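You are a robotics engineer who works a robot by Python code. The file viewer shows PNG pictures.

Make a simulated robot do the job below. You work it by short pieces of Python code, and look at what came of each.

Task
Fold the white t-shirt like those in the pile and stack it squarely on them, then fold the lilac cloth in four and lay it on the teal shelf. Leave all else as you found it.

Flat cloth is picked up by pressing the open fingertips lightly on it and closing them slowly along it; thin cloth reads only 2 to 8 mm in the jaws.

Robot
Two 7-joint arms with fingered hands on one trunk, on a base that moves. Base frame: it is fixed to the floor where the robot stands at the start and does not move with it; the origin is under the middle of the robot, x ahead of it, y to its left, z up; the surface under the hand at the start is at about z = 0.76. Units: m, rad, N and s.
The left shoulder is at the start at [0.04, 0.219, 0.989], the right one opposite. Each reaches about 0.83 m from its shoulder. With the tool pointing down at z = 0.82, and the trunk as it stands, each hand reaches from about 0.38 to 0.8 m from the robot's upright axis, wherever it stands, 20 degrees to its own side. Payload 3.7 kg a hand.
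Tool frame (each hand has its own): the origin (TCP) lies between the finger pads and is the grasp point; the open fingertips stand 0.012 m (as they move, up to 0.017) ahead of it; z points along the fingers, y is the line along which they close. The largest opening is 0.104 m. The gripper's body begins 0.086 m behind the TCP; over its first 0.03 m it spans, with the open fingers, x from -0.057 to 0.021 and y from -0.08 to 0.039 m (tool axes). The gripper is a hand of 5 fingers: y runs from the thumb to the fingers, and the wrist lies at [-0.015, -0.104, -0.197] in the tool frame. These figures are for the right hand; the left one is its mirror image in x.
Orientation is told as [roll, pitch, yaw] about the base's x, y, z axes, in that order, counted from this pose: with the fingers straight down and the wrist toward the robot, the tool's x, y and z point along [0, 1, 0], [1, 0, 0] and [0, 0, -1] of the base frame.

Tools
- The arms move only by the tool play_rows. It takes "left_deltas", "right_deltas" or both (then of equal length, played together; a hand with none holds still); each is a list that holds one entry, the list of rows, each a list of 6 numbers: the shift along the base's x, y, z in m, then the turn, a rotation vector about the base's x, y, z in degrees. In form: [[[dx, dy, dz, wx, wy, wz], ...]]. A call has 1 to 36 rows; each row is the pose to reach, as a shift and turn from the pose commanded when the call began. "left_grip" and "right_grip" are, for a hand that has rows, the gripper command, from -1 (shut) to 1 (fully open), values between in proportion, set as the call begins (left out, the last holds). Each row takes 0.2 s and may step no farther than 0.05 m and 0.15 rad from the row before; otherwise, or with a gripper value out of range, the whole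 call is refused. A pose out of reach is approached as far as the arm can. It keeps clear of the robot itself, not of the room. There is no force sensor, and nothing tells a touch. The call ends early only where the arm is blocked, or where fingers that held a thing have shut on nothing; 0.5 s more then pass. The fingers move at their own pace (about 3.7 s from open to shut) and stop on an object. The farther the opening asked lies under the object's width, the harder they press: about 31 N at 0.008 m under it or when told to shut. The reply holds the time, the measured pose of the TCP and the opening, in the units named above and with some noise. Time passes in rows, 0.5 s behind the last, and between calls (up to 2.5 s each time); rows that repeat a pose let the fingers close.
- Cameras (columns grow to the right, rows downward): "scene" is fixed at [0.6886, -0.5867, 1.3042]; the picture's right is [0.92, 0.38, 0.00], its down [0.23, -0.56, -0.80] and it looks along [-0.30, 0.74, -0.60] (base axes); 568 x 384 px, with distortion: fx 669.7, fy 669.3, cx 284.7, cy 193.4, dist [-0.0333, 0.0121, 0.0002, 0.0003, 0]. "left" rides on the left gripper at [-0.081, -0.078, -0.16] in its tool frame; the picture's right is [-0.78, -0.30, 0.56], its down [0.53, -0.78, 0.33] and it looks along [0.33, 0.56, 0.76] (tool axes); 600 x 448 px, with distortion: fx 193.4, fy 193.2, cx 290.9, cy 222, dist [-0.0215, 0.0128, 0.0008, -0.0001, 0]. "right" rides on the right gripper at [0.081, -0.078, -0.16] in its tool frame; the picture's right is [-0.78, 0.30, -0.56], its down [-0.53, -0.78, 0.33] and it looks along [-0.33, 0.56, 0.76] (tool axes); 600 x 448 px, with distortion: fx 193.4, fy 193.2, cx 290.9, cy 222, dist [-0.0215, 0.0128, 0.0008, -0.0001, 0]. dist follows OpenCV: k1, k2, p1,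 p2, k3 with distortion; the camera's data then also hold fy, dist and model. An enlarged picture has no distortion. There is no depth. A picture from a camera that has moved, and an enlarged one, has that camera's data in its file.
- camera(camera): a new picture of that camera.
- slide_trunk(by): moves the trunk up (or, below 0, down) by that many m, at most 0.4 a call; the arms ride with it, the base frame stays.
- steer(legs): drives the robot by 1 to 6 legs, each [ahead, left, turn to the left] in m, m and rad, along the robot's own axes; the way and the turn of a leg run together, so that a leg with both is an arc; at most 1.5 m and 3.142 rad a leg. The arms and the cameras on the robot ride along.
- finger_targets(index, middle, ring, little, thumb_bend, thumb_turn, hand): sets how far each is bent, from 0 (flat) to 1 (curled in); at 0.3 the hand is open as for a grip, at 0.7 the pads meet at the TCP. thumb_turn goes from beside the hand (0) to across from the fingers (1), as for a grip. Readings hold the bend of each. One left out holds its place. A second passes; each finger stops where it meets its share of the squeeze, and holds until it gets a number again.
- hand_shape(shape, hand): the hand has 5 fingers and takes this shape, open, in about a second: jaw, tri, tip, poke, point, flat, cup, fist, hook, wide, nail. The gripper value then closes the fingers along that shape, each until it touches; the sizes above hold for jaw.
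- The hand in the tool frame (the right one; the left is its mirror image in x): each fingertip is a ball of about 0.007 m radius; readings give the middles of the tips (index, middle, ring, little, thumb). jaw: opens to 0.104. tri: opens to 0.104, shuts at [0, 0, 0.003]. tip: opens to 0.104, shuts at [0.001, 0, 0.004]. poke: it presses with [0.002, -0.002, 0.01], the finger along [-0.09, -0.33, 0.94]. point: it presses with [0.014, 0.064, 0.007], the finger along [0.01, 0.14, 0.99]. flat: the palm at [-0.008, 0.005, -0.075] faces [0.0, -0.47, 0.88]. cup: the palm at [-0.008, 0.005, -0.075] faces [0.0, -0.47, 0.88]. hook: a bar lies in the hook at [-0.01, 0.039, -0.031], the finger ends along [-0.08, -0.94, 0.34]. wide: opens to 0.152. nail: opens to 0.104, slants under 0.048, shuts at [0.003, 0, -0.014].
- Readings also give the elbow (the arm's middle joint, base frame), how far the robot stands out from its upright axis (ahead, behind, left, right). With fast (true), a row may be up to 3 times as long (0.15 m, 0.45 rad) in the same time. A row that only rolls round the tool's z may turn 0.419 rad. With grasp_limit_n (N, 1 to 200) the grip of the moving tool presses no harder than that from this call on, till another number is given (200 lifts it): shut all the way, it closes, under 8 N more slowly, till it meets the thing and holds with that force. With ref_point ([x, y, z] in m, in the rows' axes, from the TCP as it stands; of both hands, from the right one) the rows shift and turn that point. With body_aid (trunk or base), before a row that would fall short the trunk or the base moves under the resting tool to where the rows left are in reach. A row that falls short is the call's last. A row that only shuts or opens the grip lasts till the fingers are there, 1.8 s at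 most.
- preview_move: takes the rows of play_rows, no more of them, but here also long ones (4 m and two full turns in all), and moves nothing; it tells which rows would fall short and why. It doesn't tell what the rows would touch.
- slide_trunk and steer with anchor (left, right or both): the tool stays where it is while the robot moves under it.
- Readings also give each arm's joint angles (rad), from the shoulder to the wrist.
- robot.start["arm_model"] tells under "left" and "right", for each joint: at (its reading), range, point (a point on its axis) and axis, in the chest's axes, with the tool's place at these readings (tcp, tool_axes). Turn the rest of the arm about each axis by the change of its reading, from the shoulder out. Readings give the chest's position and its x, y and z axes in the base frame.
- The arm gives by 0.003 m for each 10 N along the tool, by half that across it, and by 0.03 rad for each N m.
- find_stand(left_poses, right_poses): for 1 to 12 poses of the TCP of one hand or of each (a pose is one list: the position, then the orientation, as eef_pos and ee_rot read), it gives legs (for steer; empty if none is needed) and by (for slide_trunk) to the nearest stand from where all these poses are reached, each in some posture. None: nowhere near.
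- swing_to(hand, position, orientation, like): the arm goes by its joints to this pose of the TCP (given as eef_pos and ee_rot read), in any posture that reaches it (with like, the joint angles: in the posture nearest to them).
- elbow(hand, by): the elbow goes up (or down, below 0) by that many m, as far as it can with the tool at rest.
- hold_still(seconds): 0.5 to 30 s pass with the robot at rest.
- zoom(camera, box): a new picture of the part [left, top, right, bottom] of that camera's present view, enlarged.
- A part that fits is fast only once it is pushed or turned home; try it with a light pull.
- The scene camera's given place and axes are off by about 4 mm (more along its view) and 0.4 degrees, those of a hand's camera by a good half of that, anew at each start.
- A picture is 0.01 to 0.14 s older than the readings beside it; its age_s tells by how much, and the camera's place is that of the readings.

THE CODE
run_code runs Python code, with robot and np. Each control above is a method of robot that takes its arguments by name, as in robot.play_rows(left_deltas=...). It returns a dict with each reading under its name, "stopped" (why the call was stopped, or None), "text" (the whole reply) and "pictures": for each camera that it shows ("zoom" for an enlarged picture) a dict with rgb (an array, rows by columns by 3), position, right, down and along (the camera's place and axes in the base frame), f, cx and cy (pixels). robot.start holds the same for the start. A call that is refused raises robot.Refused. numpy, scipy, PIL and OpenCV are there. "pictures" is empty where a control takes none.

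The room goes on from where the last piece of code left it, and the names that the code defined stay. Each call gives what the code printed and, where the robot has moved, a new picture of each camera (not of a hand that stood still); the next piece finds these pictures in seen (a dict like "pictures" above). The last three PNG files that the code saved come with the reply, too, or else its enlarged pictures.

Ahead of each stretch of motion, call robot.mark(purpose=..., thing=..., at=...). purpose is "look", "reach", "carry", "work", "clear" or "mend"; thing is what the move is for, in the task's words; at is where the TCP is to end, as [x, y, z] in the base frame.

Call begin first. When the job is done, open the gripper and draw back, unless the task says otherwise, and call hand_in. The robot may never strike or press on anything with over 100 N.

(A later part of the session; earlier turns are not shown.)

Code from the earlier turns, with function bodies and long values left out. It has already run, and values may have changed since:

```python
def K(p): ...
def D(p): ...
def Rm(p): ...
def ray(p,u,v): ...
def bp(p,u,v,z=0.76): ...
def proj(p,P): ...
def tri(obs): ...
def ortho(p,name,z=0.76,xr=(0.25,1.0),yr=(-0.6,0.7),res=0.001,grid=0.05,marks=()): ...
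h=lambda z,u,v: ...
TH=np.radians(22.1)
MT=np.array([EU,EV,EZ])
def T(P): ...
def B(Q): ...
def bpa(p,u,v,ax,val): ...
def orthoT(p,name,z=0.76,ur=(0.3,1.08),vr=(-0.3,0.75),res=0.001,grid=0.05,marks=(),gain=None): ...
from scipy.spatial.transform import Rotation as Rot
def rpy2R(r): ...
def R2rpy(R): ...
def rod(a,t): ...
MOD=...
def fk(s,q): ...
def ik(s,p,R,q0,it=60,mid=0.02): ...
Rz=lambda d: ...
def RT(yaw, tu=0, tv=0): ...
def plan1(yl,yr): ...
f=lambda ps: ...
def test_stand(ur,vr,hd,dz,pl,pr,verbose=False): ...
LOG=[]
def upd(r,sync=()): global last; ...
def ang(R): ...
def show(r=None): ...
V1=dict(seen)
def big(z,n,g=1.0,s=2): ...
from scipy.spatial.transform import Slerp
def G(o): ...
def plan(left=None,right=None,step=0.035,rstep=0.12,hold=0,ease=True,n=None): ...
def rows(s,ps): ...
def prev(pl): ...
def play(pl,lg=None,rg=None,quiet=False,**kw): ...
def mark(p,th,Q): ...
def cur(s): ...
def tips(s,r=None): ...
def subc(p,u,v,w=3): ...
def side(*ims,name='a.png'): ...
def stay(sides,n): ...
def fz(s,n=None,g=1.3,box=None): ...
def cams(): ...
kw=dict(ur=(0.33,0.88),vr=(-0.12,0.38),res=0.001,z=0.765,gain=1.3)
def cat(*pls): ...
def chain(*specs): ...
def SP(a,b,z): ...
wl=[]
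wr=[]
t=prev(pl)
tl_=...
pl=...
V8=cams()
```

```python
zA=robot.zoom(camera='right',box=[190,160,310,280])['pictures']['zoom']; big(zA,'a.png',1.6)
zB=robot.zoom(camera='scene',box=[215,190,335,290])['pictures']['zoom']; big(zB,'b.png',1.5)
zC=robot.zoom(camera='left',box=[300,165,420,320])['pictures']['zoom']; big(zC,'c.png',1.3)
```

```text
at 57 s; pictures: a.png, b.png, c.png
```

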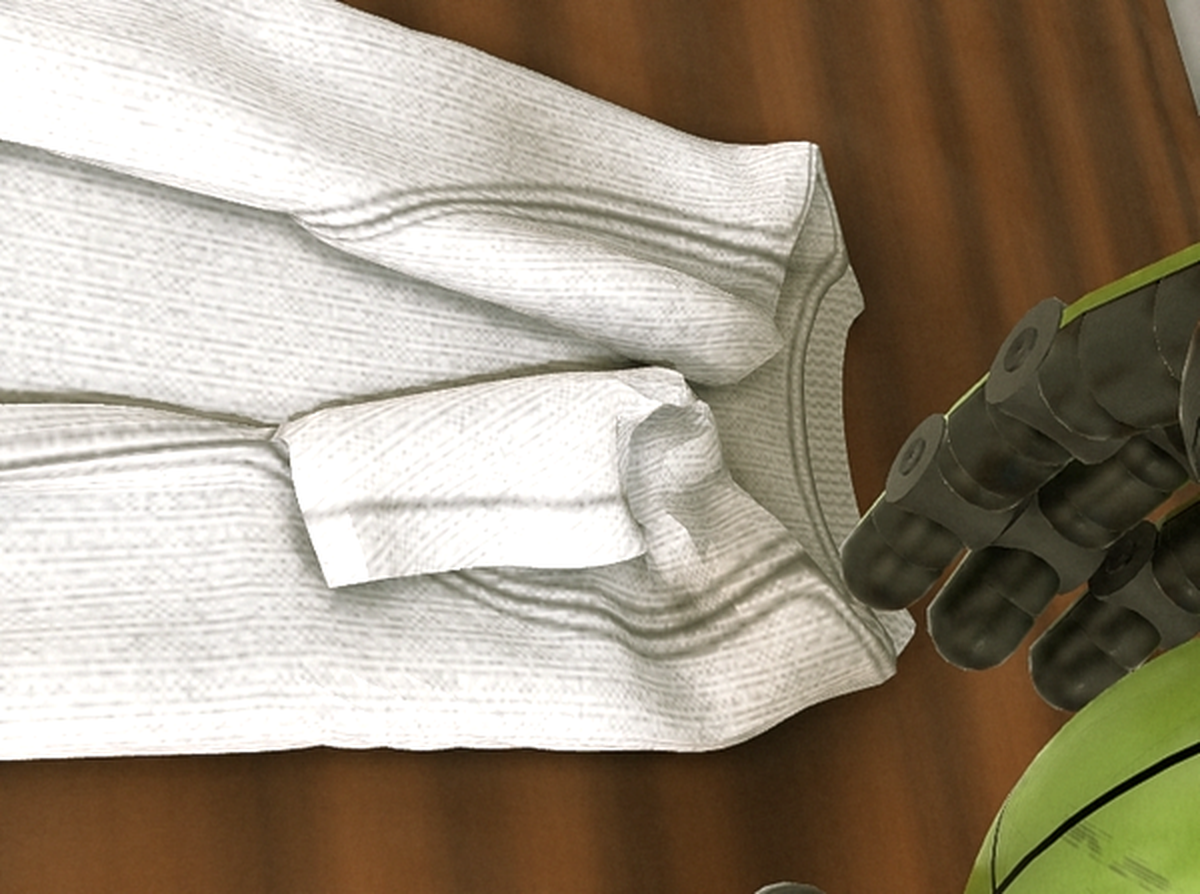

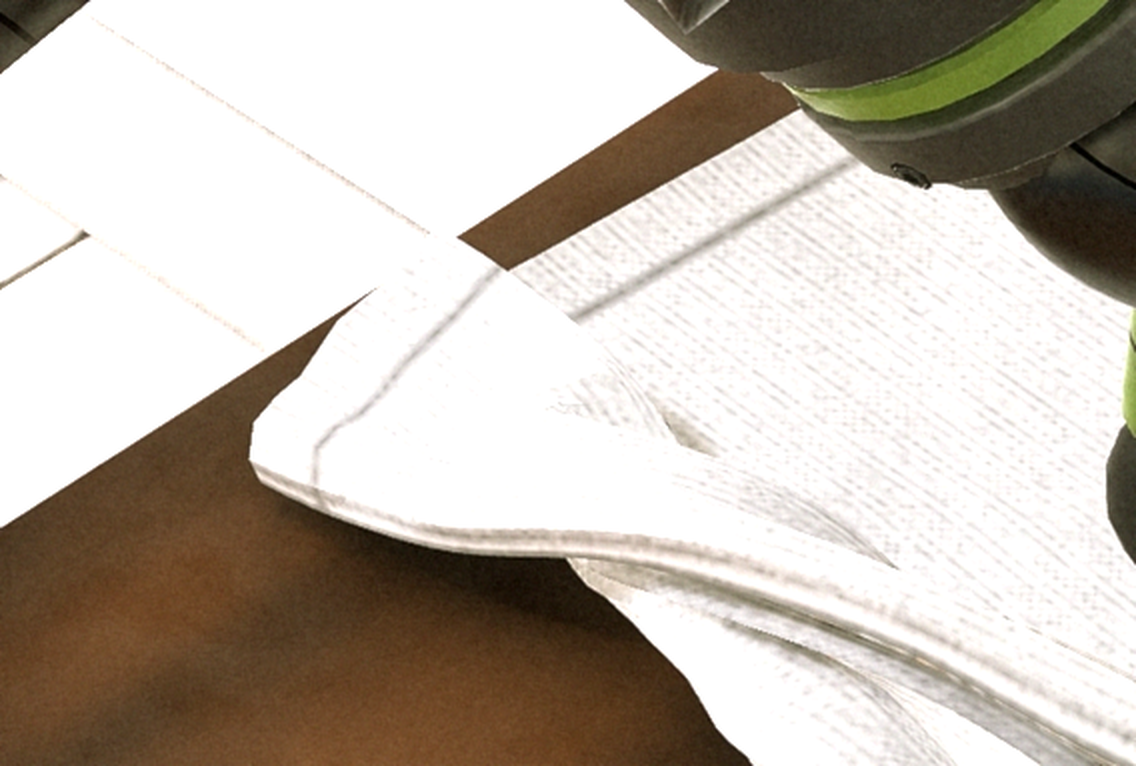

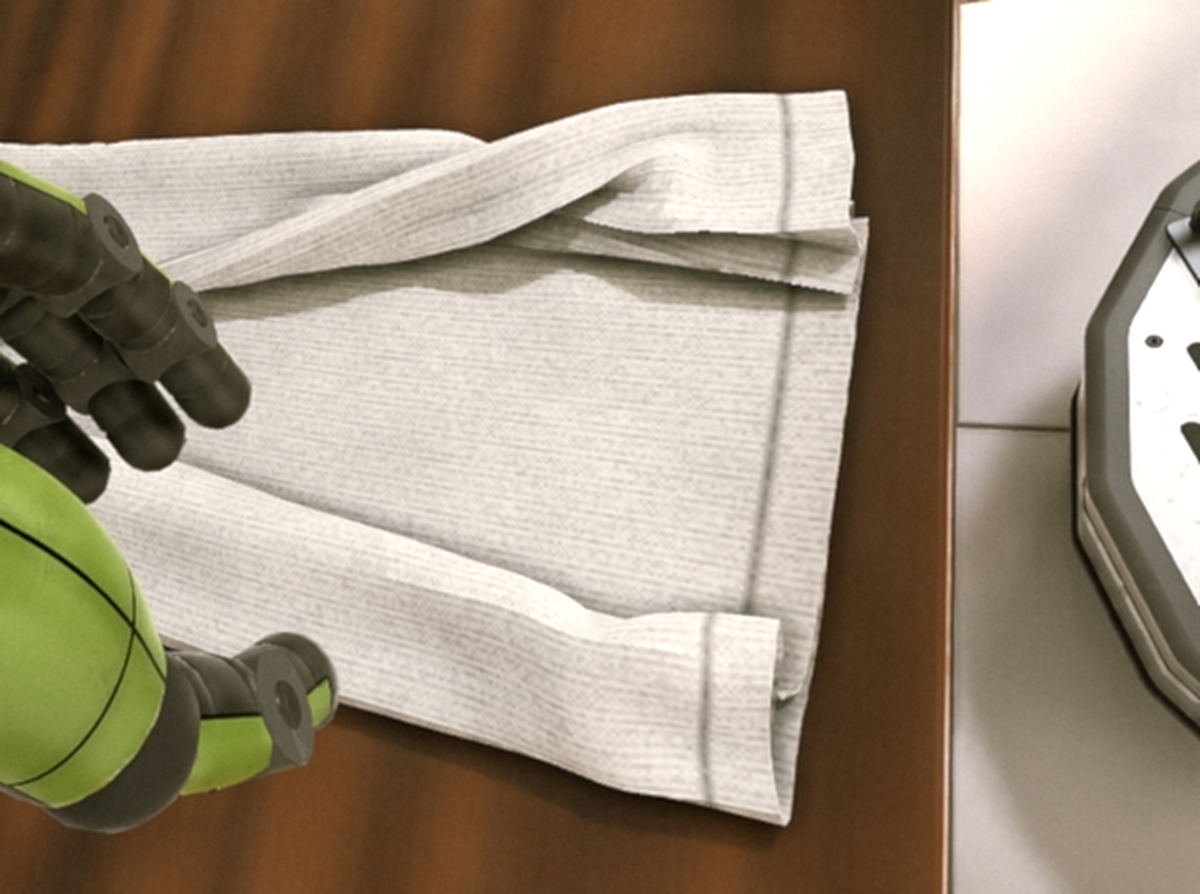

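```python
def test2(ur,vr,hd,dz,pl,pr,verbose=False):
    c=B([ur,vr,0.988+dz]); Rc_=MT.T@Rz(hd); out=[]
    for s,ps in (('left',pl),('right',pr)):
        q=np.array(last[s+'_joint angles']); worst=9;we=0;ev=-9;q4=9;wx=9
        for Q,R in ps:
            q,err,mg,P=ik(s,Rc_.T@(B(Q)-c),Rc_.T@R,q,it=30)
            worst=min(worst,mg); we=max(we,err); ev=max(ev,T(Rc_@P[3]+c)[1]); q4=min(q4,q[3]); wx=min(wx,P[5][0])
            if verbose: print(s,np.round(Q,2),np.round(q,2),round(err,3),'elbow',np.round(T(Rc_@P[3]+c),2),'wrist',np.round(T(Rc_@P[5]+c),2))
        out.append(f"{s[0]}: err {we:.3f} mg {worst:.2f} q4min {q4:.2f} elbv {ev:.2f} wristx {wx:.2f}")
    return ' | '.join(out)
hl=[(SP(0.02,0.152,0.772),RT(-25,0,-8)),(SP(0.22,0.152,0.95),RT(-25,10,-8)),(SP(0.40,0.152,0.80),RT(-25,20,-8)),(SP(0.25,0.15,0.775),RT(-25,0,-8)),(SP(0.22,0.15,1.07),RT(-25,0,-8))]
hr=[(SP(0.02,0.018,0.772),RT(15,0,8)),(SP(0.22,0.018,0.95),RT(15,10,8)),(SP(0.40,0.018,0.80),RT(15,20,8)),(SP(0.25,0.02,0.775),RT(15,0,8)),(SP(0.22,0.02,1.07),RT(15,0,8))]
ql=[([0.54,0.595,1.06],RT(-5,10,0)),([0.75,0.595,0.845],RT(-5,25,0))]
qr=[([0.54,0.465,1.06],RT(35,10,10)),([0.75,0.465,0.845],RT(35,25,10))]
for ur,vr,hd in ((0.064,0.1,5),(0.09,0.15,5),(0.09,0.15,15),(0.09,0.2,10),(0.12,0.2,15)):
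    print(ur,vr,hd,'fold',test2(ur,vr,hd,0.08,hl,hr))
for ur,vr,hd in ((0.09,0.2,20),(0.14,0.2,20),(0.14,0.25,15),(0.16,0.2,30),(0.16,0.15,30),(0.14,0.3,10)):
    print(ur,vr,hd,'pile',test2(ur,vr,hd,0.08,ql,qr))
```

```text
0.064 0.1 5 fold l: err 0.000 mg 0.17 q4min 0.74 elbv 0.61 wristx 0.29 | r: err 0.000 mg 0.19 q4min 1.08 elbv -0.17 wristx 0.25
0.09 0.15 5 fold l: err 0.000 mg 0.09 q4min 0.94 elbv 0.63 wristx 0.26 | r: err 0.005 mg 0.03 q4min 1.31 elbv -0.18 wristx 0.22
0.09 0.15 15 fold l: err 0.000 mg 0.22 q4min 0.53 elbv 0.62 wristx 0.29 | r: err 0.060 mg 0.03 q4min 1.51 elbv -0.20 wristx 0.22
0.09 0.2 10 fold l: err 0.000 mg 0.19 q4min 0.68 elbv 0.64 wristx 0.27 | r: err 0.075 mg 0.03 q4min 1.45 elbv -0.17 wristx 0.23
0.12 0.2 15 fold l: err 0.000 mg 0.15 q4min 0.79 elbv 0.64 wristx 0.25 | r: err 0.155 mg 0.03 q4min 1.68 elbv -0.19 wristx 0.20
0.09 0.2 20 pile l: err 0.000 mg 0.84 q4min 0.91 elbv 0.72 wristx 0.44 | r: err 0.000 mg 0.53 q4min 1.09 elbv 0.09 wristx 0.38
0.14 0.2 20 pile l: err 0.000 mg 0.66 q4min 1.24 elbv 0.73 wristx 0.39 | r: err 0.000 mg 0.51 q4min 1.32 elbv 0.09 wristx 0.33
0.14 0.25 15 pile l: err 0.000 mg 0.50 q4min 1.45 elbv 0.78 wristx 0.35 | r: err 0.000 mg 0.54 q4min 1.41 elbv 0.09 wristx 0.31
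0.16 0.2 30 pile l: err 0.000 mg 0.75 q4min 1.11 elbv 0.71 wristx 0.42 | r: err 0.000 mg 0.45 q4min 1.59 elbv 0.11 wristx 0.32
0.16 0.15 30 pile l: err 0.000 mg 0.80 q4min 0.95 elbv 0.67 wristx 0.45 | r: err 0.000 mg 0.45 q4min 1.39 elbv 0.10 wristx 0.34
0.14 0.3 10 pile l: err 0.000 mg 0.37 q4min 1.61 elbv 0.82 wristx 0.32 | r: err 0.000 mg 0.57 q4min 1.47 elbv 0.08 wristx 0.30
at 57 s; pictures: none, as the robot has not moved
```

```python
def chest(r): 
    return np.array(r['chest position']),np.array(r['chest axes']).T
def track(s,q,poses,c,Rc_,W=None,k=0.0,qr=None):
    m=MOD[s]; W=np.ones(7) if W is None else W; q=np.array(q,float); out=[]
    for p,R in poses:
        p=Rc_.T@(p-c); R=Rc_.T@R
        for it in range(6):
            x,Rr,P,A=fk(s,q); e=np.r_[p-x,0.3*Rot.from_matrix(R@Rr.T).as_rotvec()]
            J=np.r_[np.cross(A,x-P).T,0.3*A.T]; Wi=np.diag(1/W)
            Ji=Wi@J.T@np.linalg.inv(J@Wi@J.T+1e-5*np.eye(6)); dq=Ji@e
            if k and it==0: dq+=(np.eye(7)-Ji@J)@(k*(qr-q))
            q=np.clip(q+dq,m['rng'][:,0],m['rng'][:,1])
        x,Rr,P,A=fk(s,q); out.append((q.copy(),T(Rc_@P[3]+c),T(Rc_@P[5]+c),np.linalg.norm(p-x)))
    return out
for s in ('left','right'):
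  for a,b in zip(LOG[2:-1],LOG[3:]):
    p0,p1=np.array(a[s+'_eef_pos']),np.array(b[s+'_eef_pos'])
    if np.linalg.norm(p1-p0)<0.06: continue
    sl=Slerp([0,1],Rot.from_matrix([rpy2R(a[s+'_ee_rot']),rpy2R(b[s+'_ee_rot'])]))
    ps=[(p0+(p1-p0)*t,sl(t).as_matrix()) for t in np.linspace(0,1,15)]
    o=track(s,a[s+'_joint angles'],ps,*chest(b))
    print(s,b['clock'],'pred',np.round(o[-1][1],3),'real',np.round(T(b[s+'_elbow']),3),np.round(o[-1][0]-b[s+'_joint angles'],2))
```

```text
left 11.7 pred [0.271 0.367 0.956] real [0.268 0.367 0.953] [ 0.01 -0.   -0.01 -0.01  0.01  0.01  0.  ]
left 18.4 pred [0.315 0.314 1.014] real [0.319 0.328 1.048] [-0.12 -0.03  0.1  -0.01 -0.08 -0.12 -0.04]
left 21.9 pred [0.323 0.263 1.203] real [0.257 0.288 1.314] [-0.43 -0.16  0.48 -0.01 -0.58 -0.46  0.16]
left 29.6 pred [0.177 0.522 1.091] real [0.175 0.52  1.096] [-0.02 -0.    0.02 -0.01 -0.01 -0.01  0.  ]
left 44.5 pred [0.251 0.462 1.122] real [0.249 0.462 1.128] [-0.02  0.    0.02 -0.01 -0.02 -0.02  0.  ]
left 46.6 pred [0.286 0.411 1.07 ] real [0.286 0.413 1.069] [ 0.   -0.01 -0.01 -0.01  0.01  0.01 -0.01]
left 57.4 pred [0.187 0.512 1.147] real [0.185 0.512 1.147] [-0.   -0.   -0.   -0.01  0.    0.   -0.  ]
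right 11.7 pred [ 0.468 -0.262  1.003] real [ 0.466 -0.263  1.001] [ 0.01 -0.   -0.02 -0.02  0.02  0.01 -0.01]
right 18.4 pred [ 0.429 -0.356  1.041] real [ 0.427 -0.357  1.048] [-0.03 -0.01  0.04 -0.01 -0.01 -0.01 -0.01]
right 21.9 pred [ 0.466 -0.308  1.143] real [ 0.464 -0.307  1.145] [-0.01 -0.    0.   -0.01 -0.    0.   -0.01]
right 29.6 pred [ 0.477 -0.049  1.049] real [ 0.476 -0.052  1.046] [ 0.01 -0.   -0.03 -0.02  0.04  0.02 -0.01]
right 32.9 pred [ 0.489 -0.169  1.015] real [ 0.488 -0.172  1.017] [-0.01 -0.01  0.02 -0.02 -0.01 -0.01 -0.01]
right 35.1 pred [ 0.47  -0.028  1.058] real [ 0.472 -0.041  1.05 ] [ 0.03 -0.03 -0.12 -0.1   0.16  0.02 -0.06]
right 37.9 pred [ 0.462 -0.071  0.983] real [ 0.46  -0.073  0.982] [ 0.01  0.   -0.02 -0.01  0.03  0.01 -0.01]
right 40.3 pred [ 0.469 -0.113  0.975] real [ 0.467 -0.116  0.973] [ 0.01 -0.   -0.01 -0.02  0.02  0.01 -0.01]
right 44.5 pred [ 0.449 -0.291  0.989] real [ 0.449 -0.295  0.995] [-0.02 -0.02  0.04 -0.01 -0.02 -0.02 -0.01]
right 46.6 pred [ 0.432 -0.292  0.96 ] real [ 0.432 -0.292  0.959] [ 0.01 -0.   -0.01 -0.01  0.01  0.01 -0.01]
right 52.9 pred [ 0.476 -0.14   0.981] real [ 0.473 -0.14   0.979] [ 0.01  0.   -0.02 -0.01  0.02  0.01 -0.01]
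right 57.4 pred [ 0.456 -0.269  0.982] real [ 0.457 -0.274  0.99 ] [-0.03 -0.02  0.05 -0.01 -0.02 -0.02 -0.02]
at 57 s; pictures: none, as the robot has not moved
```

```python
def set_elbow(s,q,dz):
    q=np.array(q,float); x0,R0_,P,A=fk(s,q); z0=P[3][2]
    for it in range(400):
        x,Rr,P,A=fk(s,q); J=np.r_[np.cross(A,x-P).T,0.3*A.T]
        if abs(P[3][2]-z0-dz)<0.002: break
        n=np.linalg.svd(J)[2][-1]; g=(np.cross(A[:3],P[3]-P[:3])[:,2]@n[:3])
        if abs(g)<0.004: break
        e=np.r_[x0-x,0.3*Rot.from_matrix(R0_@Rr.T).as_rotvec()]
        q=q+np.linalg.pinv(J)@e+n*np.sign(g*(z0+dz-P[3][2]))*0.015
    return q
def dense(p0,R0_,ws,n=8):
    out=[]
    for Q,R in ws:
        p1=B(Q); sl=Slerp([0,1],Rot.from_matrix([R0_,R]))
        out+=[(p0+(p1-p0)*t,sl(t).as_matrix()) for t in np.linspace(0,1,n+1)[1:]]; p0,R0_=p1,R
    return out
def sim(s,q,stand,ws,verbose=False):
    c=B([stand[0],stand[1],stand[3]]); Rc_=MT.T@Rz(stand[2]); x,R,P,A=fk(s,q)
    o=track(s,q,dense(Rc_@x+c,Rc_@R,ws),c,Rc_)
    qs=np.array([a[0] for a in o]); E=np.array([a[1] for a in o]); m=MOD[s]
    mg=np.minimum(qs-m['rng'][:,0],m['rng'][:,1]-qs).min(0)
    if verbose:
        for a in o[7::8]: print('  ',np.round(a[0],2),np.round(a[1],2),np.round(a[2],2),round(a[3],3))
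    return qs[-1],f"{s[0]}: err {max(a[3] for a in o):.3f} mg {mg.min():.2f}(j{mg.argmin()+1}) elb vmax {E[:,1].max():.2f} zmin {E[:,2].min():.2f}"
ql=[([0.54,0.587,1.06],RT(5,15,0)),([0.75,0.587,0.845],RT(5,25,0))]
qr=[([0.54,0.477,1.06],RT(35,5,15)),([0.75,0.477,0.845],RT(35,15,15))]
for de in (0,-0.12,-0.2):
  q0=set_elbow('left',last['left_joint angles'],de); print('de',de,np.round(q0,2))
  for st in ((0.064,0.10,8,1.108),(0.08,0.12,15,1.108),(0.08,0.15,5,1.108)):
    a,ta=sim('left',q0,st,hl); b,tb=sim('right',last['right_joint angles'],st,hr); print(' ',st,ta,tb)
    for st2 in ((0.13,0.17,28,1.108),(0.12,0.22,20,1.108)):
        print('      ',st2,sim('left',a,st2,ql)[1],sim('right',b,st2,qr)[1])
```

```text
de 0 [ 1.74  0.69 -1.83  1.79  1.89 -0.78 -0.38]
  (0.064, 0.1, 8, 1.108) l: err 0.000 mg 0.28(j4) elb vmax 0.60 zmin 1.02 r: err 0.000 mg 0.15(j6) elb vmax -0.15 zmin 0.86
       (0.13, 0.17, 28, 1.108) l: err 0.000 mg 0.51(j3) elb vmax 0.67 zmin 1.09 r: err 0.000 mg 0.15(j6) elb vmax 0.15 zmin 0.96
       (0.12, 0.22, 20, 1.108) l: err 0.000 mg 0.45(j3) elb vmax 0.73 zmin 1.09 r: err 0.000 mg 0.16(j6) elb vmax 0.14 zmin 0.96
  (0.08, 0.12, 15, 1.108) l: err 0.005 mg 0.10(j4) elb vmax 0.60 zmin 1.02 r: err 0.000 mg 0.06(j6) elb vmax -0.15 zmin 0.86
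       (0.13, 0.17, 28, 1.108) l: err 0.000 mg 0.63(j3) elb vmax 0.68 zmin 1.08 r: err 0.000 mg 0.07(j6) elb vmax 0.14 zmin 0.97
       (0.12, 0.22, 20, 1.108) l: err 0.000 mg 0.50(j4) elb vmax 0.74 zmin 1.08 r: err 0.000 mg 0.07(j6) elb vmax 0.14 zmin 0.96
  (0.08, 0.15, 5, 1.108) l: err 0.000 mg 0.19(j4) elb vmax 0.62 zmin 1.05 r: err 0.000 mg 0.12(j4) elb vmax -0.14 zmin 0.86
       (0.13, 0.17, 28, 1.108) l: err 0.000 mg 0.59(j3) elb vmax 0.68 zmin 1.08 r: err 0.000 mg 0.16(j6) elb vmax 0.14 zmin 0.96
       (0.12, 0.22, 20, 1.108) l: err 0.000 mg 0.50(j4) elb vmax 0.74 zmin 1.08 r: err 0.000 mg 0.16(j6) elb vmax 0.14 zmin 0.96
de -0.12 [ 1.23  0.65 -1.14  1.79  1.53 -1.21 -0.3 ]
  (0.064, 0.1, 8, 1.108) l: err 0.000 mg 0.28(j4) elb vmax 0.59 zmin 0.97 r: err 0.000 mg 0.15(j6) elb vmax -0.15 zmin 0.86
       (0.13, 0.17, 28, 1.108) l: err 0.000 mg 0.66(j6) elb vmax 0.69 zmin 1.00 r: err 0.000 mg 0.15(j6) elb vmax 0.15 zmin 0.96
       (0.12, 0.22, 20, 1.108) l: err 0.000 mg 0.50(j4) elb vmax 0.74 zmin 0.99 r: err 0.000 mg 0.16(j6) elb vmax 0.14 zmin 0.96
  (0.08, 0.12, 15, 1.108) l: err 1.166 mg 0.00(j1) elb vmax 0.60 zmin 0.94 r: err 0.000 mg 0.06(j6) elb vmax -0.15 zmin 0.86
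       (0.13, 0.17, 28, 1.108) l: err 1.209 mg 0.00(j1) elb vmax 0.14 zmin 1.01 r: err 0.000 mg 0.07(j6) elb vmax 0.14 zmin 0.97
       (0.12, 0.22, 20, 1.108) l: err 1.195 mg 0.00(j1) elb vmax 0.22 zmin 1.01 r: err 0.000 mg 0.07(j6) elb vmax 0.14 zmin 0.96
  (0.08, 0.15, 5, 1.108) l: err 0.000 mg 0.19(j4) elb vmax 0.62 zmin 0.95 r: err 0.000 mg 0.12(j4) elb vmax -0.14 zmin 0.86
       (0.13, 0.17, 28, 1.108) l: err 0.000 mg 0.56(j6) elb vmax 0.69 zmin 0.99 r: err 0.000 mg 0.16(j6) elb vmax 0.14 zmin 0.96
       (0.12, 0.22, 20, 1.108) l: err 0.000 mg 0.50(j4) elb vmax 0.74 zmin 0.98 r: err 0.000 mg 0.16(j6) elb vmax 0.14 zmin 0.96
de -0.2 [ 0.94  0.46 -0.71  1.79  1.29 -1.54 -0.36]
  (0.064, 0.1, 8, 1.108) l: err 0.000 mg 0.28(j4) elb vmax 0.53 zmin 0.87 r: err 0.000 mg 0.15(j6) elb vmax -0.15 zmin 0.86
       (0.13, 0.17, 28, 1.108) l: err 0.000 mg 0.35(j6) elb vmax 0.65 zmin 0.95 r: err 0.000 mg 0.15(j6) elb vmax 0.15 zmin 0.96
       (0.12, 0.22, 20, 1.108) l: err 0.000 mg 0.32(j6) elb vmax 0.70 zmin 0.93 r: err 0.000 mg 0.16(j6) elb vmax 0.14 zmin 0.96
  (0.08, 0.12, 15, 1.108) l: err 0.010 mg 0.14(j2) elb vmax 0.54 zmin 0.86 r: err 0.000 mg 0.06(j6) elb vmax -0.15 zmin 0.86
       (0.13, 0.17, 28, 1.108) l: err 0.000 mg 0.52(j6) elb vmax 0.68 zmin 0.97 r: err 0.000 mg 0.07(j6) elb vmax 0.14 zmin 0.97
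       (0.12, 0.22, 20, 1.108) l: err 0.000 mg 0.50(j6) elb vmax 0.73 zmin 0.96 r: err 0.000 mg 0.07(j6) elb vmax 0.14 zmin 0.96
  (0.08, 0.15, 5, 1.108) l: err 0.000 mg 0.19(j4) elb vmax 0.56 zmin 0.86 r: err 0.000 mg 0.12(j4) elb vmax -0.14 zmin 0.86
       (0.13, 0.17, 28, 1.108) l: err 0.000 mg 0.26(j6) elb vmax 0.64 zmin 0.94 r: err 0.000 mg 0.16(j6) elb vmax 0.14 zmin 0.96
       (0.12, 0.22, 20, 1.108) l: err 0.000 mg 0.24(j6) elb vmax 0.69 zmin 0.92 r: err 0.000 mg 0.16(j6) elb vmax 0.14 zmin 0.96
at 57 s; pictures: none, as the robot has not moved
```

```python
p=V1['scene']
for q in ((105,45),(104,15),(60,85),(30,125)):
    d=ray(p,*q);o=np.array(p['position'])
    print(q,[np.round(o+d*(y-o[1])/d[1],2) for y in (-0.08,0.0,0.08)])
def swivels(s,Q,R,stand):
    c=B([stand[0],stand[1],stand[3]]); Rc_=MT.T@Rz(stand[2])
    q,err,mg,P=ik(s,Rc_.T@(B(Q)-c),Rc_.T@R,[1.0,0.5,-0.8,1.5,1.3,-1.3,0],it=25)
    if err>0.002: return []
    out=[]; m=MOD[s]
    for de in (0.05,0,-0.03,-0.06,-0.09,-0.12,-0.3):
        qq=set_elbow(s,q,de); x,Rr,P,A=fk(s,qq); mg=np.minimum(qq-m['rng'][:,0],m['rng'][:,1]-qq).min()
        if mg>0.15: out.append((T(Rc_@P[3]+c),P[3],qq))
    return out
for st in ((0.12,0.15,20,1.2),(0.14,0.15,25,1.2),(0.14,0.2,15,1.2),(0.16,0.12,30,1.2),(0.14,0.22,5,1.2),(0.14,0.15,25,1.12)):
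    txt=''
    for Q,R in (([0.54,0.587,1.06],RT(5,35,0)),([0.65,0.587,0.95],RT(5,20,0)),([0.75,0.587,0.845],RT(5,12,0))):
        o=swivels('left',Q,R,st)
        if o: b=min(o,key=lambda a:a[0][1]); txt+=f" | {np.round(b[0],2)} y{b[1][1]:.2f} q4 {b[2][3]:.2f}"
        else: txt+=' | none'
    print(st,txt, test2(st[0],st[1],st[2],st[3]-0.988,[],qr)[-55:])
```

```text
(105, 45) [array([ 0.29, -0.08,  1.02]), array([0.22, 0.  , 0.97]), array([0.16, 0.08, 0.93])]
(104, 15) [array([ 0.29, -0.08,  1.05]), array([0.23, 0.  , 1.01]), array([0.16, 0.08, 0.97])]
(60, 85) [array([ 0.22, -0.08,  0.96]), array([0.14, 0.  , 0.91]), array([0.07, 0.08, 0.85])]
(30, 125) [array([ 0.16, -0.08,  0.9 ]), array([0.07, 0.  , 0.83]), array([-0.01,  0.08,  0.77])]
(0.12, 0.15, 20, 1.2)  | [0.2  0.48 0.93] y0.28 q4 2.08 | [0.26 0.47 0.96] y0.26 q4 1.51 | [0.34 0.48 1.05] y0.24 q4 0.53 | r: err 0.000 mg 0.21 q4min 0.48 elbv 0.13 wristx 0.38
(0.14, 0.15, 25, 1.2)  | [0.2  0.48 0.93] y0.27 q4 2.07 | [0.26 0.47 0.96] y0.24 q4 1.51 | [0.34 0.48 1.05] y0.22 q4 0.52 | r: err 0.000 mg 0.44 q4min 0.86 elbv 0.09 wristx 0.37
(0.14, 0.2, 15, 1.2)  | [0.22 0.5  0.91] y0.27 q4 2.32 | [0.27 0.5  0.93] y0.25 q4 1.79 | [0.33 0.5  0.97] y0.24 q4 1.06 | r: err 0.000 mg 0.35 q4min 0.84 elbv 0.11 wristx 0.34
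(0.16, 0.12, 30, 1.2)  | [0.2  0.46 0.94] y0.27 q4 1.98 | [0.26 0.45 0.97] y0.24 q4 1.42 | none | r: err 0.000 mg 0.44 q4min 0.93 elbv 0.10 wristx 0.37
(0.14, 0.22, 5, 1.2)  | none | [0.28 0.5  0.91] y0.27 q4 1.97 | [0.34 0.51 0.94] y0.27 q4 1.32 | r: err 0.000 mg 0.12 q4min 0.59 elbv 0.13 wristx 0.32
(0.14, 0.15, 25, 1.12)  | [0.25 0.52 0.89] y0.29 q4 2.07 | [0.29 0.49 0.91] y0.24 q4 1.56 | [0.34 0.48 0.97] y0.22 q4 0.77 | r: err 0.000 mg 0.49 q4min 1.05 elbv 0.09 wristx 0.37
at 57 s; pictures: none, as the robot has not moved
```

```python
def stand_now():
    x,y,hd=last['robot x, y, heading']; Q=T([x,y,0]); return Q[0],Q[1],np.degrees(hd+TH)
def leg(ur,vr,hd):
    u0,v0,h0=stand_now(); dth=np.radians(hd-h0); m=np.radians(h0)+dth/2
    d=np.array([ur-u0,vr-v0]); k=1 if abs(dth)<1e-4 else (dth/2)/np.sin(dth/2)
    return [float(k*(d[0]*np.cos(m)+d[1]*np.sin(m))),float(k*(-d[0]*np.sin(m)+d[1]*np.cos(m))),float(dth)]
hl=[(SP(0.024,0.150,0.83),RT(-22,5,-9)),(SP(0.024,0.150,0.772),RT(-22,5,-9)),(SP(0.22,0.152,0.95),RT(-22,10,-9)),(SP(0.40,0.152,0.80),RT(-22,15,-9))]
hr=[(SP(0.024,0.022,0.83),RT(14,5,9)),(SP(0.024,0.022,0.772),RT(14,5,9)),(SP(0.22,0.018,0.95),RT(14,10,9)),(SP(0.40,0.018,0.80),RT(14,15,9))]
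q0=set_elbow('left',last['left_joint angles'],-0.17)
for st in ((0.065,0.12,6,1.108),(0.065,0.13,3,1.108)):
    print(st,sim('left',q0,st,hl,True)[1]); print(sim('right',last['right_joint angles'],st,hr,True)[1])
print(leg(0.065,0.125,5))
```

```text
[ 0.49  0.84 -0.8   2.4   0.58 -1.24  0.73] [0.17 0.58 0.92] [0.32 0.34 1.01] 0.0
   [ 0.37  0.83 -0.86  2.3   0.44 -1.08  0.71] [0.15 0.58 0.9 ] [0.32 0.34 0.95] 0.0
   [ 1.03  0.49 -0.78  1.76  0.82 -1.3   0.45] [0.32 0.5  0.97] [0.5  0.32 1.12] 0.0
   [ 1.17 -0.01 -0.82  0.43  1.05 -0.57 -0.34] [0.38 0.36 1.  ] [0.66 0.31 0.96] 0.0
(0.065, 0.12, 6, 1.108) l: err 0.000 mg 0.12(j4) elb vmax 0.58 zmin 0.90
   [ 0.59  0.45 -1.11  2.42  0.13 -1.76  1.18] [ 0.31 -0.2   0.87] [0.3  0.06 1.01] 0.0
   [ 0.49  0.51 -1.19  2.32  0.   -1.56  1.22] [ 0.28 -0.22  0.86] [0.3  0.06 0.95] 0.0
   [ 1.01  0.46 -0.83  1.94  0.55 -1.55  0.88] [ 0.39 -0.19  0.97] [0.48 0.04 1.12] 0.0
   [ 1.    0.27 -0.9   1.01  0.49 -0.75  0.56] [ 0.4  -0.14  0.95] [0.65 0.02 0.96] 0.0
r: err 0.000 mg 0.09(j4) elb vmax -0.14 zmin 0.86
   [ 0.46  0.86 -0.79  2.44  0.54 -1.26  0.79] [0.19 0.59 0.92] [0.32 0.34 1.01] 0.0
   [ 0.33  0.86 -0.85  2.33  0.39 -1.1   0.77] [0.16 0.59 0.91] [0.32 0.34 0.95] 0.0
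   [ 1.01  0.53 -0.77  1.81  0.81 -1.32  0.5 ] [0.33 0.51 0.97] [0.5  0.32 1.12] 0.0
   [ 1.11  0.09 -0.85  0.61  0.94 -0.6  -0.15] [0.38 0.38 0.98] [0.66 0.31 0.96] 0.0
(0.065, 0.13, 3, 1.108) l: err 0.000 mg 0.08(j4) elb vmax 0.59 zmin 0.91
   [ 0.6   0.45 -1.11  2.41  0.15 -1.72  1.14] [ 0.29 -0.2   0.87] [0.3  0.06 1.01] 0.0
   [ 0.5   0.5  -1.18  2.3   0.03 -1.53  1.18] [ 0.27 -0.22  0.86] [0.3  0.06 0.95] 0.0
   [ 1.02  0.42 -0.84  1.9   0.56 -1.52  0.85] [ 0.38 -0.19  0.97] [0.48 0.04 1.12] 0.0
   [ 1.02  0.21 -0.91  0.93  0.53 -0.72  0.5 ] [ 0.39 -0.12  0.96] [0.65 0.02 0.96] 0.0
r: err 0.000 mg 0.11(j4) elb vmax -0.12 zmin 0.86
[0.024670024821334225, 0.09503588180347454, -0.3034513020910304]
at 57 s; pictures: none, as the robot has not moved
```

```python
RLh=RT(-35,2,-5); RRh=RT(25,2,5)
mark('reach','white t-shirt',SP(0.024,0.022,0.83))
upd(robot.elbow(hand='left',by=-0.17),('left',)); show()
upd(robot.steer(legs=[leg(0.068,0.13,2)]),('left','right')); show(); print(stand_now())
pl=plan(left=[(SP(0.026,0.150,0.825),RLh)],right=[(SP(0.026,0.022,0.825),RRh)],step=0.04)
t=prev(pl)
if 'every row' in t:
    play(pl,lg=G(0.042),rg=G(0.042))
    V9=cams()
    kw3=dict(ur=(0.33,0.6),vr=(0.04,0.34),res=0.0006,z=0.768,gain=1.3,grid=0.025)
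    side(*[orthoT(V9[c],None,marks=list(tips('left'))+list(tips('right')),**kw3) for c in ('scene','right','left')])
```

```text
t 59.3 stopped None robot [0.0691, 0.0013, 0.005] chest [0.0718, -0.0005, 1.1094]
  left [0.4703 0.2508 0.9   ] cmd [0.4703 0.2508 0.9   ] yaw -55 z [-0.01  0.   -1.  ] open 0.0409 q [1.052, 0.56, -0.897, 1.785, 1.4, -1.396, -0.325] elb [0.19 0.48 0.98]
  right [0.6601 0.061  0.9098] cmd [0.66 0.06 0.91] yaw 55 z [ 0.14 -0.01 -0.99] open 0.0409 q [1.009, 0.757, -0.808, 1.763, 0.977, -1.276, 0.155] elb [ 0.46 -0.28  0.99]
t 61.0 stopped None robot [0.1128, 0.0933, -0.362] chest [0.1155, 0.0911, 1.1093]
  left [0.5293 0.1951 0.9002] cmd [0.5293 0.1951 0.9002] yaw -75 z [ 0.  0. -1.] open 0.0409 q [1.051, 0.564, -0.895, 1.791, 1.4, -1.389, -0.325] elb [0.35 0.51 0.98]
  right [ 0.6399 -0.0497  0.9098] cmd [ 0.6399 -0.0497  0.9098] yaw 34 z [ 0.13 -0.05 -0.99] open 0.0409 q [1.007, 0.759, -0.806, 1.763, 0.979, -1.274, 0.154] elb [ 0.33 -0.29  0.99]
(np.float64(0.06941070581144043), np.float64(0.12888321814246287), np.float64(1.3589278162642022))
PREVIEW 9 rows: every row is in reach
left fingertips at the last pose, as now bent (base frame): [[0.505, 0.052, 0.823], [0.519, 0.062, 0.823], [0.533, 0.071, 0.826], [0.548, 0.078, 0.837], [0.48, 0.102, 0.82]]
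right fingertips at the last pose, as now bent (base frame): [[0.464, -0.028, 0.823], [0.464, -0.045, 0.823], [0.466, -0.061, 0.825], [0.467, -0.077, 0.836], [0.409, -0.037, 0.82]]
t 63.2 stopped None robot [0.1129, 0.0935, -0.362] chest [0.1154, 0.0941, 1.11]
  left [0.4297 0.2598 0.8256] cmd [0.4297 0.258  0.825 ] yaw -35 z [ 0.04 -0.1  -0.99] open 0.0423 q [0.522, 0.946, -0.815, 2.402, 0.737, -1.175, 0.567] elb [0.21 0.6  0.95]
  right [0.418  0.1327 0.8259] cmd [0.4179 0.1305 0.825 ] yaw 25 z [ 0.03  0.08 -1.  ] open 0.0423 q [0.672, 0.45, -1.117, 2.358, 0.326, -1.651, 0.974] elb [ 0.31 -0.21  0.89]
at 63 s; pictures: scene, right, left, a.png
```

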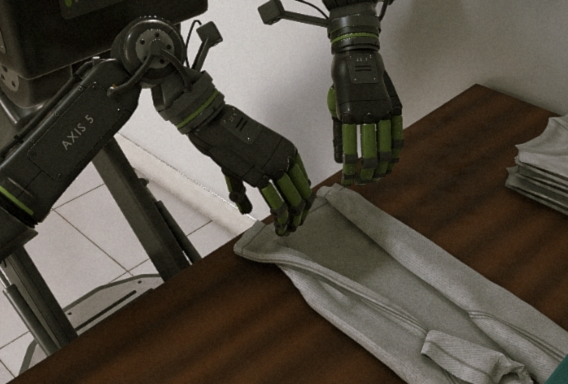

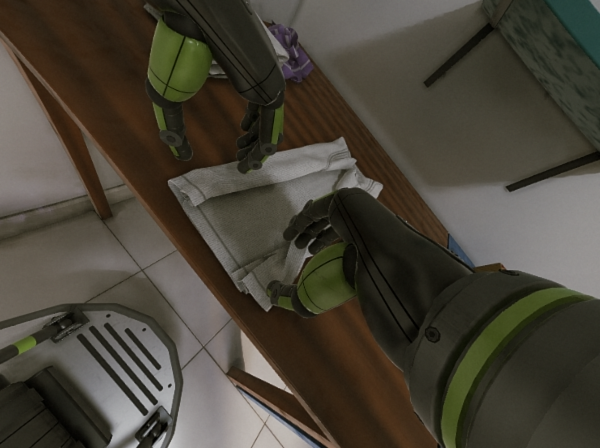

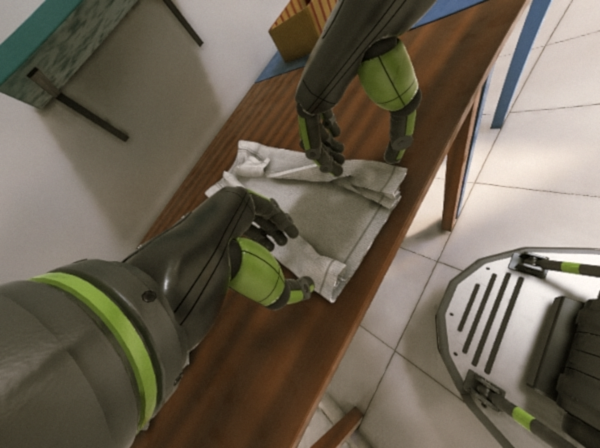

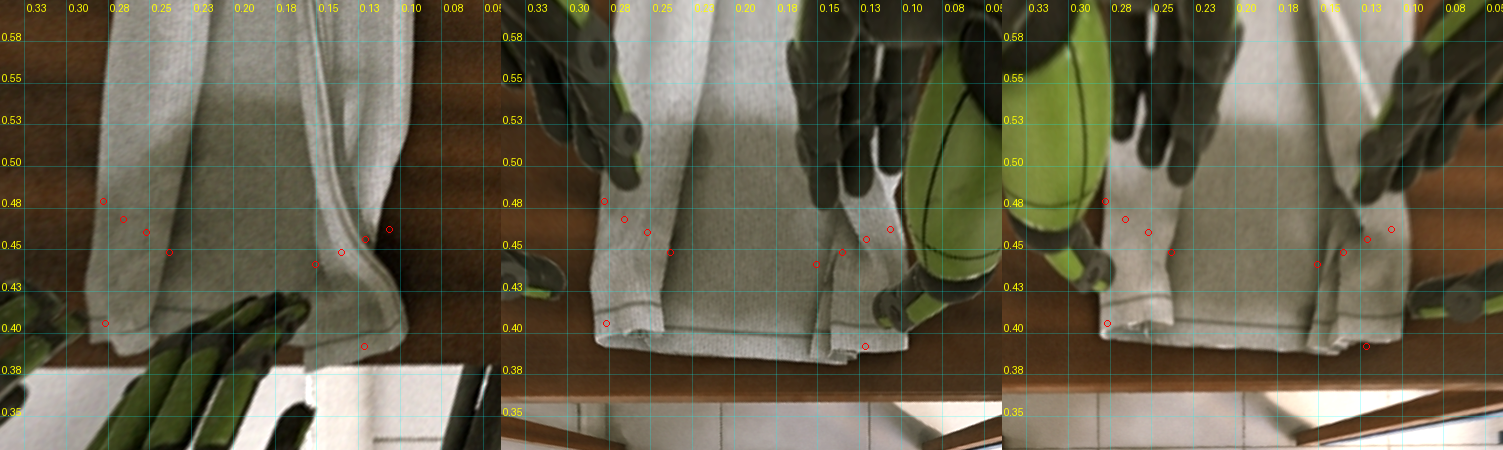

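```python
QL=[0.425,0.256]; QR=[0.416,0.135]
mark('reach','white t-shirt',QR+[0.771])
pl=chain(dict(left=[(QL+[0.787],None)],right=[(QR+[0.787],None)],n=2,ease=False),dict(left=[(QL+[0.771],None)],right=[(QR+[0.771],None)],n=2,ease=False))
play(pl)
for s in ('left','right'): print(s,tips(s))
side(fz('left'),fz('right',g=1.4))
```

```text
t 64.5 stopped None robot [0.1129, 0.0935, -0.362] chest [0.1135, 0.0943, 1.1101]
  left [0.4242 0.2572 0.7746] cmd [0.425 0.256 0.771] yaw -35 z [ 0.04 -0.09 -0.99] open 0.043 q [0.4, 0.929, -0.871, 2.33, 0.59, -1.052, 0.543] elb [0.19 0.6  0.93]
  right [0.4152 0.137  0.7761] cmd [0.416 0.135 0.771] yaw 25 z [ 0.03  0.08 -1.  ] open 0.0427 q [0.574, 0.476, -1.185, 2.274, 0.201, -1.501, 0.972] elb [ 0.28 -0.21  0.87]
left [[0.4429 0.2359 0.7727]
 [0.4547 0.2497 0.7723]
 [0.4629 0.2631 0.7749]
 [0.4733 0.275  0.7871]
 [0.401  0.2736 0.7686]]
right [[0.4385 0.155  0.7743]
 [0.4447 0.1396 0.773 ]
 [0.4534 0.1251 0.7768]
 [0.4596 0.1106 0.7868]
 [0.3901 0.1253 0.7713]]
at 65 s; pictures: scene, right, left, a.png
```

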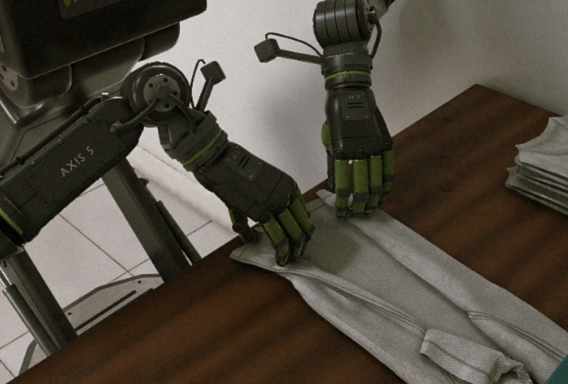

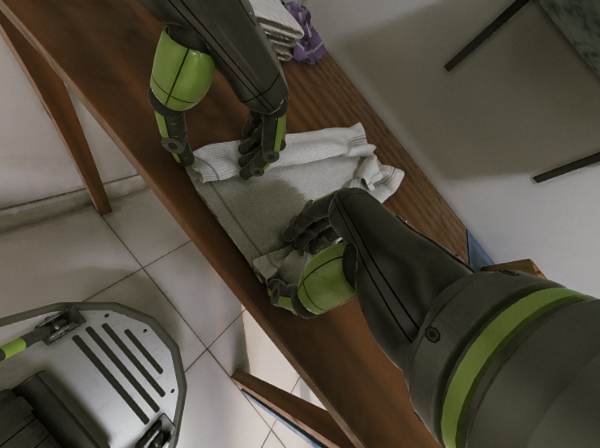

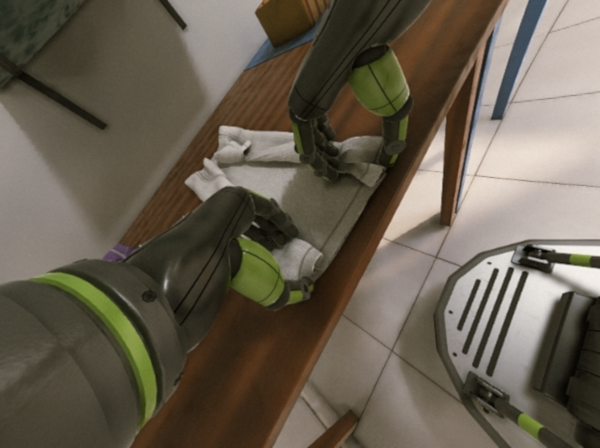

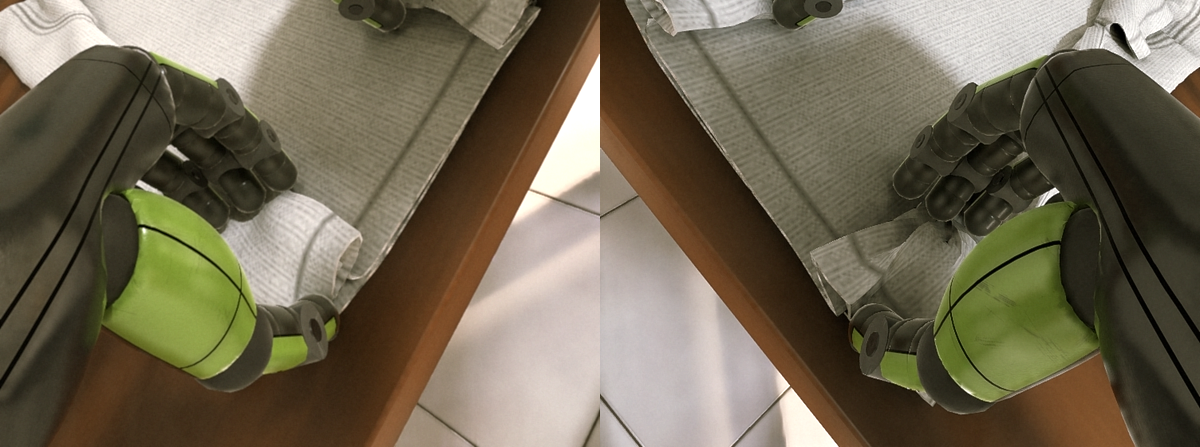

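```python
mark('work','white t-shirt',QR+[0.772])
pl=plan(left=[([QL[0]+0.003,QL[1]+0.002,0.772],None)],right=[([QR[0]+0.003,QR[1]-0.001,0.772],None)],n=7,ease=False,hold=3)
play(pl,lg=-1,rg=-1)
for s in ('left','right'): print(s,last[s+'_bend'],tips(s))
side(fz('left'),fz('right',g=1.4))
```

```text
t 69.0 stopped None robot [0.1129, 0.0935, -0.362] chest [0.1138, 0.0943, 1.1099]
  left [0.4263 0.2582 0.7742] cmd [0.428 0.258 0.772] yaw -35 z [ 0.04 -0.1  -0.99] open 0.0 q [0.401, 0.934, -0.869, 2.323, 0.6, -1.042, 0.536] elb [0.19 0.6  0.93]
  right [0.4179 0.1372 0.7755] cmd [0.419 0.134 0.772] yaw 25 z [ 0.03  0.09 -1.  ] open 0.0 q [0.578, 0.476, -1.182, 2.267, 0.206, -1.492, 0.969] elb [ 0.28 -0.21  0.87]
left [0.69, 0.71, 0.72, 0.72, 0.65, 1.0] [[0.4246 0.2505 0.7706]
 [0.4358 0.2637 0.7712]
 [0.442  0.2812 0.7722]
 [0.4515 0.2926 0.7842]
 [0.4177 0.2649 0.7715]]
right [0.71, 0.72, 0.72, 0.72, 0.64, 1.0] [[0.4155 0.1431 0.7726]
 [0.4218 0.1263 0.7731]
 [0.4291 0.113  0.7738]
 [0.4375 0.0994 0.7853]
 [0.4045 0.1326 0.7726]]
at 69 s; pictures: scene, right, left, a.png
```

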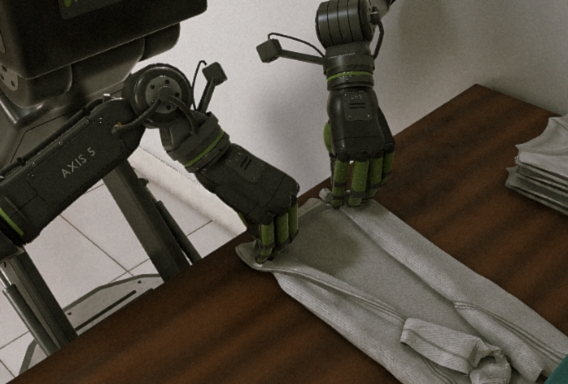

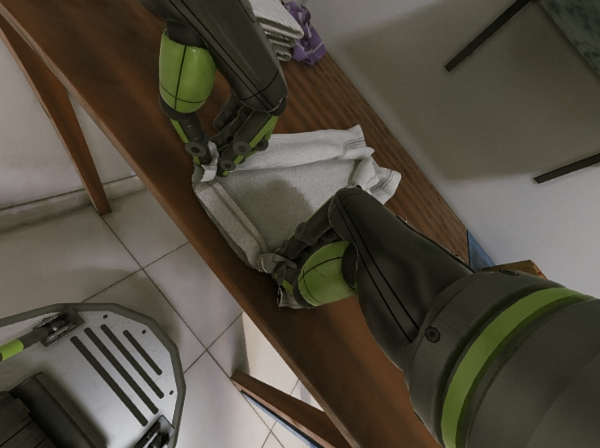

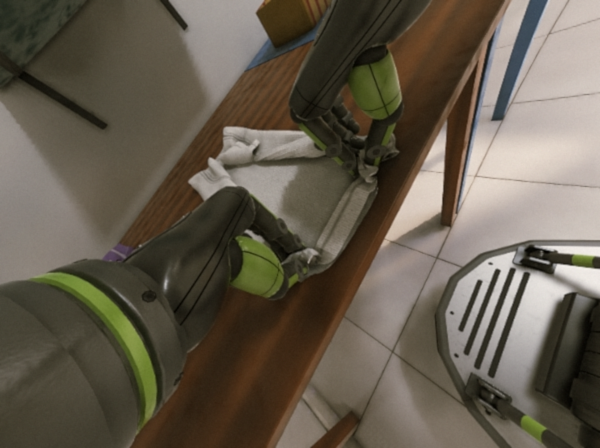

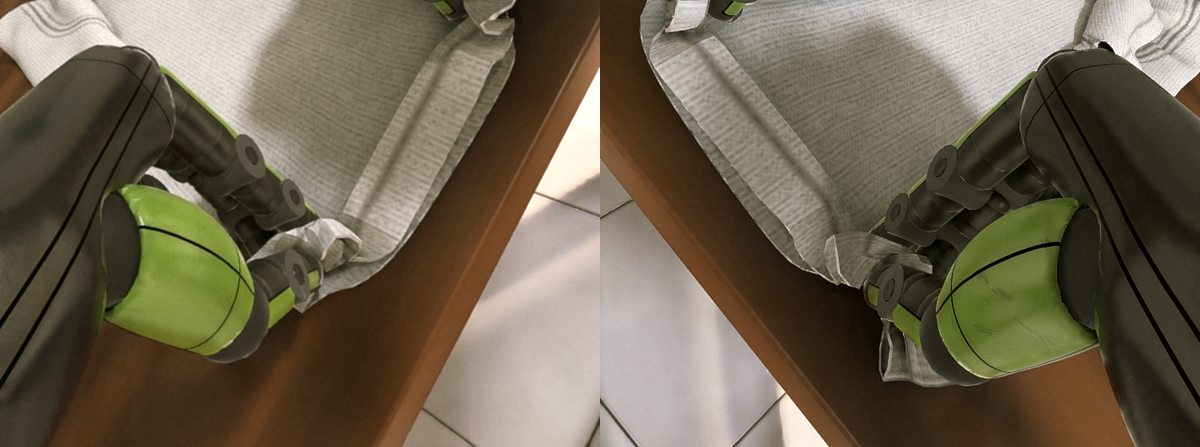

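```python
V10=cams()
kw4=dict(ur=(0.35,0.86),vr=(0.03,0.33),res=0.0007,z=0.768,gain=1.3,grid=0.025)
side(*[orthoT(V10[c],None,**kw4) for c in ('scene','right','left')])
```

```text
at 69 s; pictures: a.png
```

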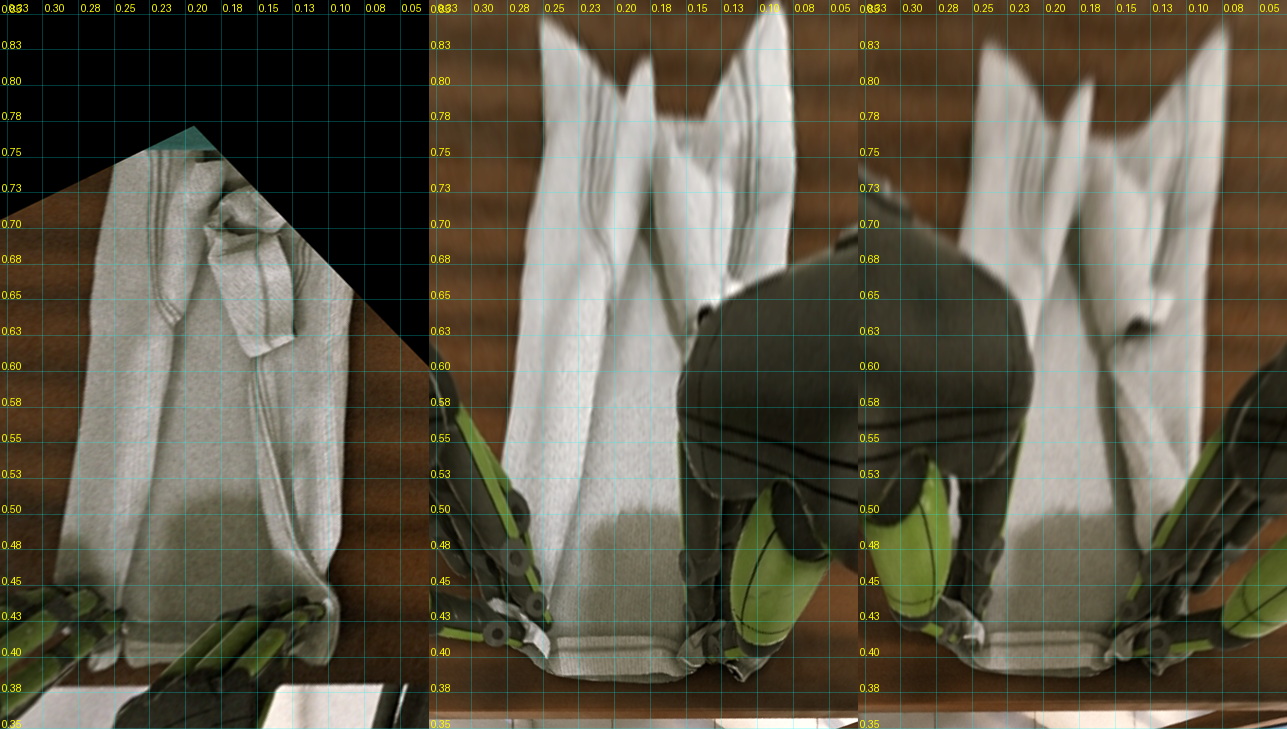

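```python
wl=[];wr=[]
for t_ in (25,55,90,125,155):
    c_,s_=np.cos(np.radians(t_)),np.sin(np.radians(t_))
    r_=0.178-0.016*t_/180; z_=0.775+0.158*s_+0.0*t_/180; tu=2+16*t_/180
    wl.append((SP(0.205-r_*c_,0.151,z_),RT(-35+8*t_/180,tu,-5))); wr.append((SP(0.205-r_*c_,0.026,z_),RT(25-5*t_/180,tu,5+3*t_/180)))
wl.append((SP(0.36,0.151,0.815),RT(-27,18,-5))); wr.append((SP(0.36,0.026,0.815),RT(20,18,8)))
print(sim('left',last['left_joint angles'],stand_now()+(1.11,),wl)[1],sim('right',last['right_joint angles'],stand_now()+(1.11,),wr)[1])
pl=plan(left=wl,right=wr,step=0.022)
t=prev(pl)
if 'every row' in t:
    mark('work','white t-shirt',wr[-1][0]); play(pl)
    V10=cams()
    side(*[orthoT(V10[c],None,**kw4) for c in ('scene','right','left')])
```

```text
l: err 0.000 mg 0.14(j4) elb vmax 0.60 zmin 0.93 r: err 0.000 mg 0.18(j4) elb vmax -0.15 zmin 0.87
PREVIEW 23 rows: every row is in reach
left fingertips at the last pose, as now bent (base frame): [[0.79, -0.082, 0.812], [0.803, -0.071, 0.814], [0.814, -0.056, 0.816], [0.821, -0.045, 0.829], [0.786, -0.066, 0.809]]
right fingertips at the last pose, as now bent (base frame): [[0.736, -0.18, 0.812], [0.734, -0.197, 0.812], [0.733, -0.214, 0.814], [0.732, -0.228, 0.826], [0.723, -0.184, 0.808]]
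t 74.2 stopped None robot [0.1129, 0.0935, -0.362] chest [0.1172, 0.0925, 1.1102]
  left [0.7625 0.229  0.8145] cmd [0.7624 0.2281 0.815 ] yaw -28 z [ 0.31 -0.09 -0.95] open 0.0 q [0.948, 0.321, -0.848, 1.157, 0.691, -0.749, 0.089] elb [0.36 0.44 0.94]
  right [0.7509 0.1057 0.8148] cmd [0.7509 0.1036 0.815 ] yaw 20 z [ 0.3   0.13 -0.94] open 0.0 q [0.922, 0.262, -0.899, 1.244, 0.412, -0.822, 0.513] elb [ 0.37 -0.15  0.93]
at 75 s; pictures: scene, right, left, a.png
```

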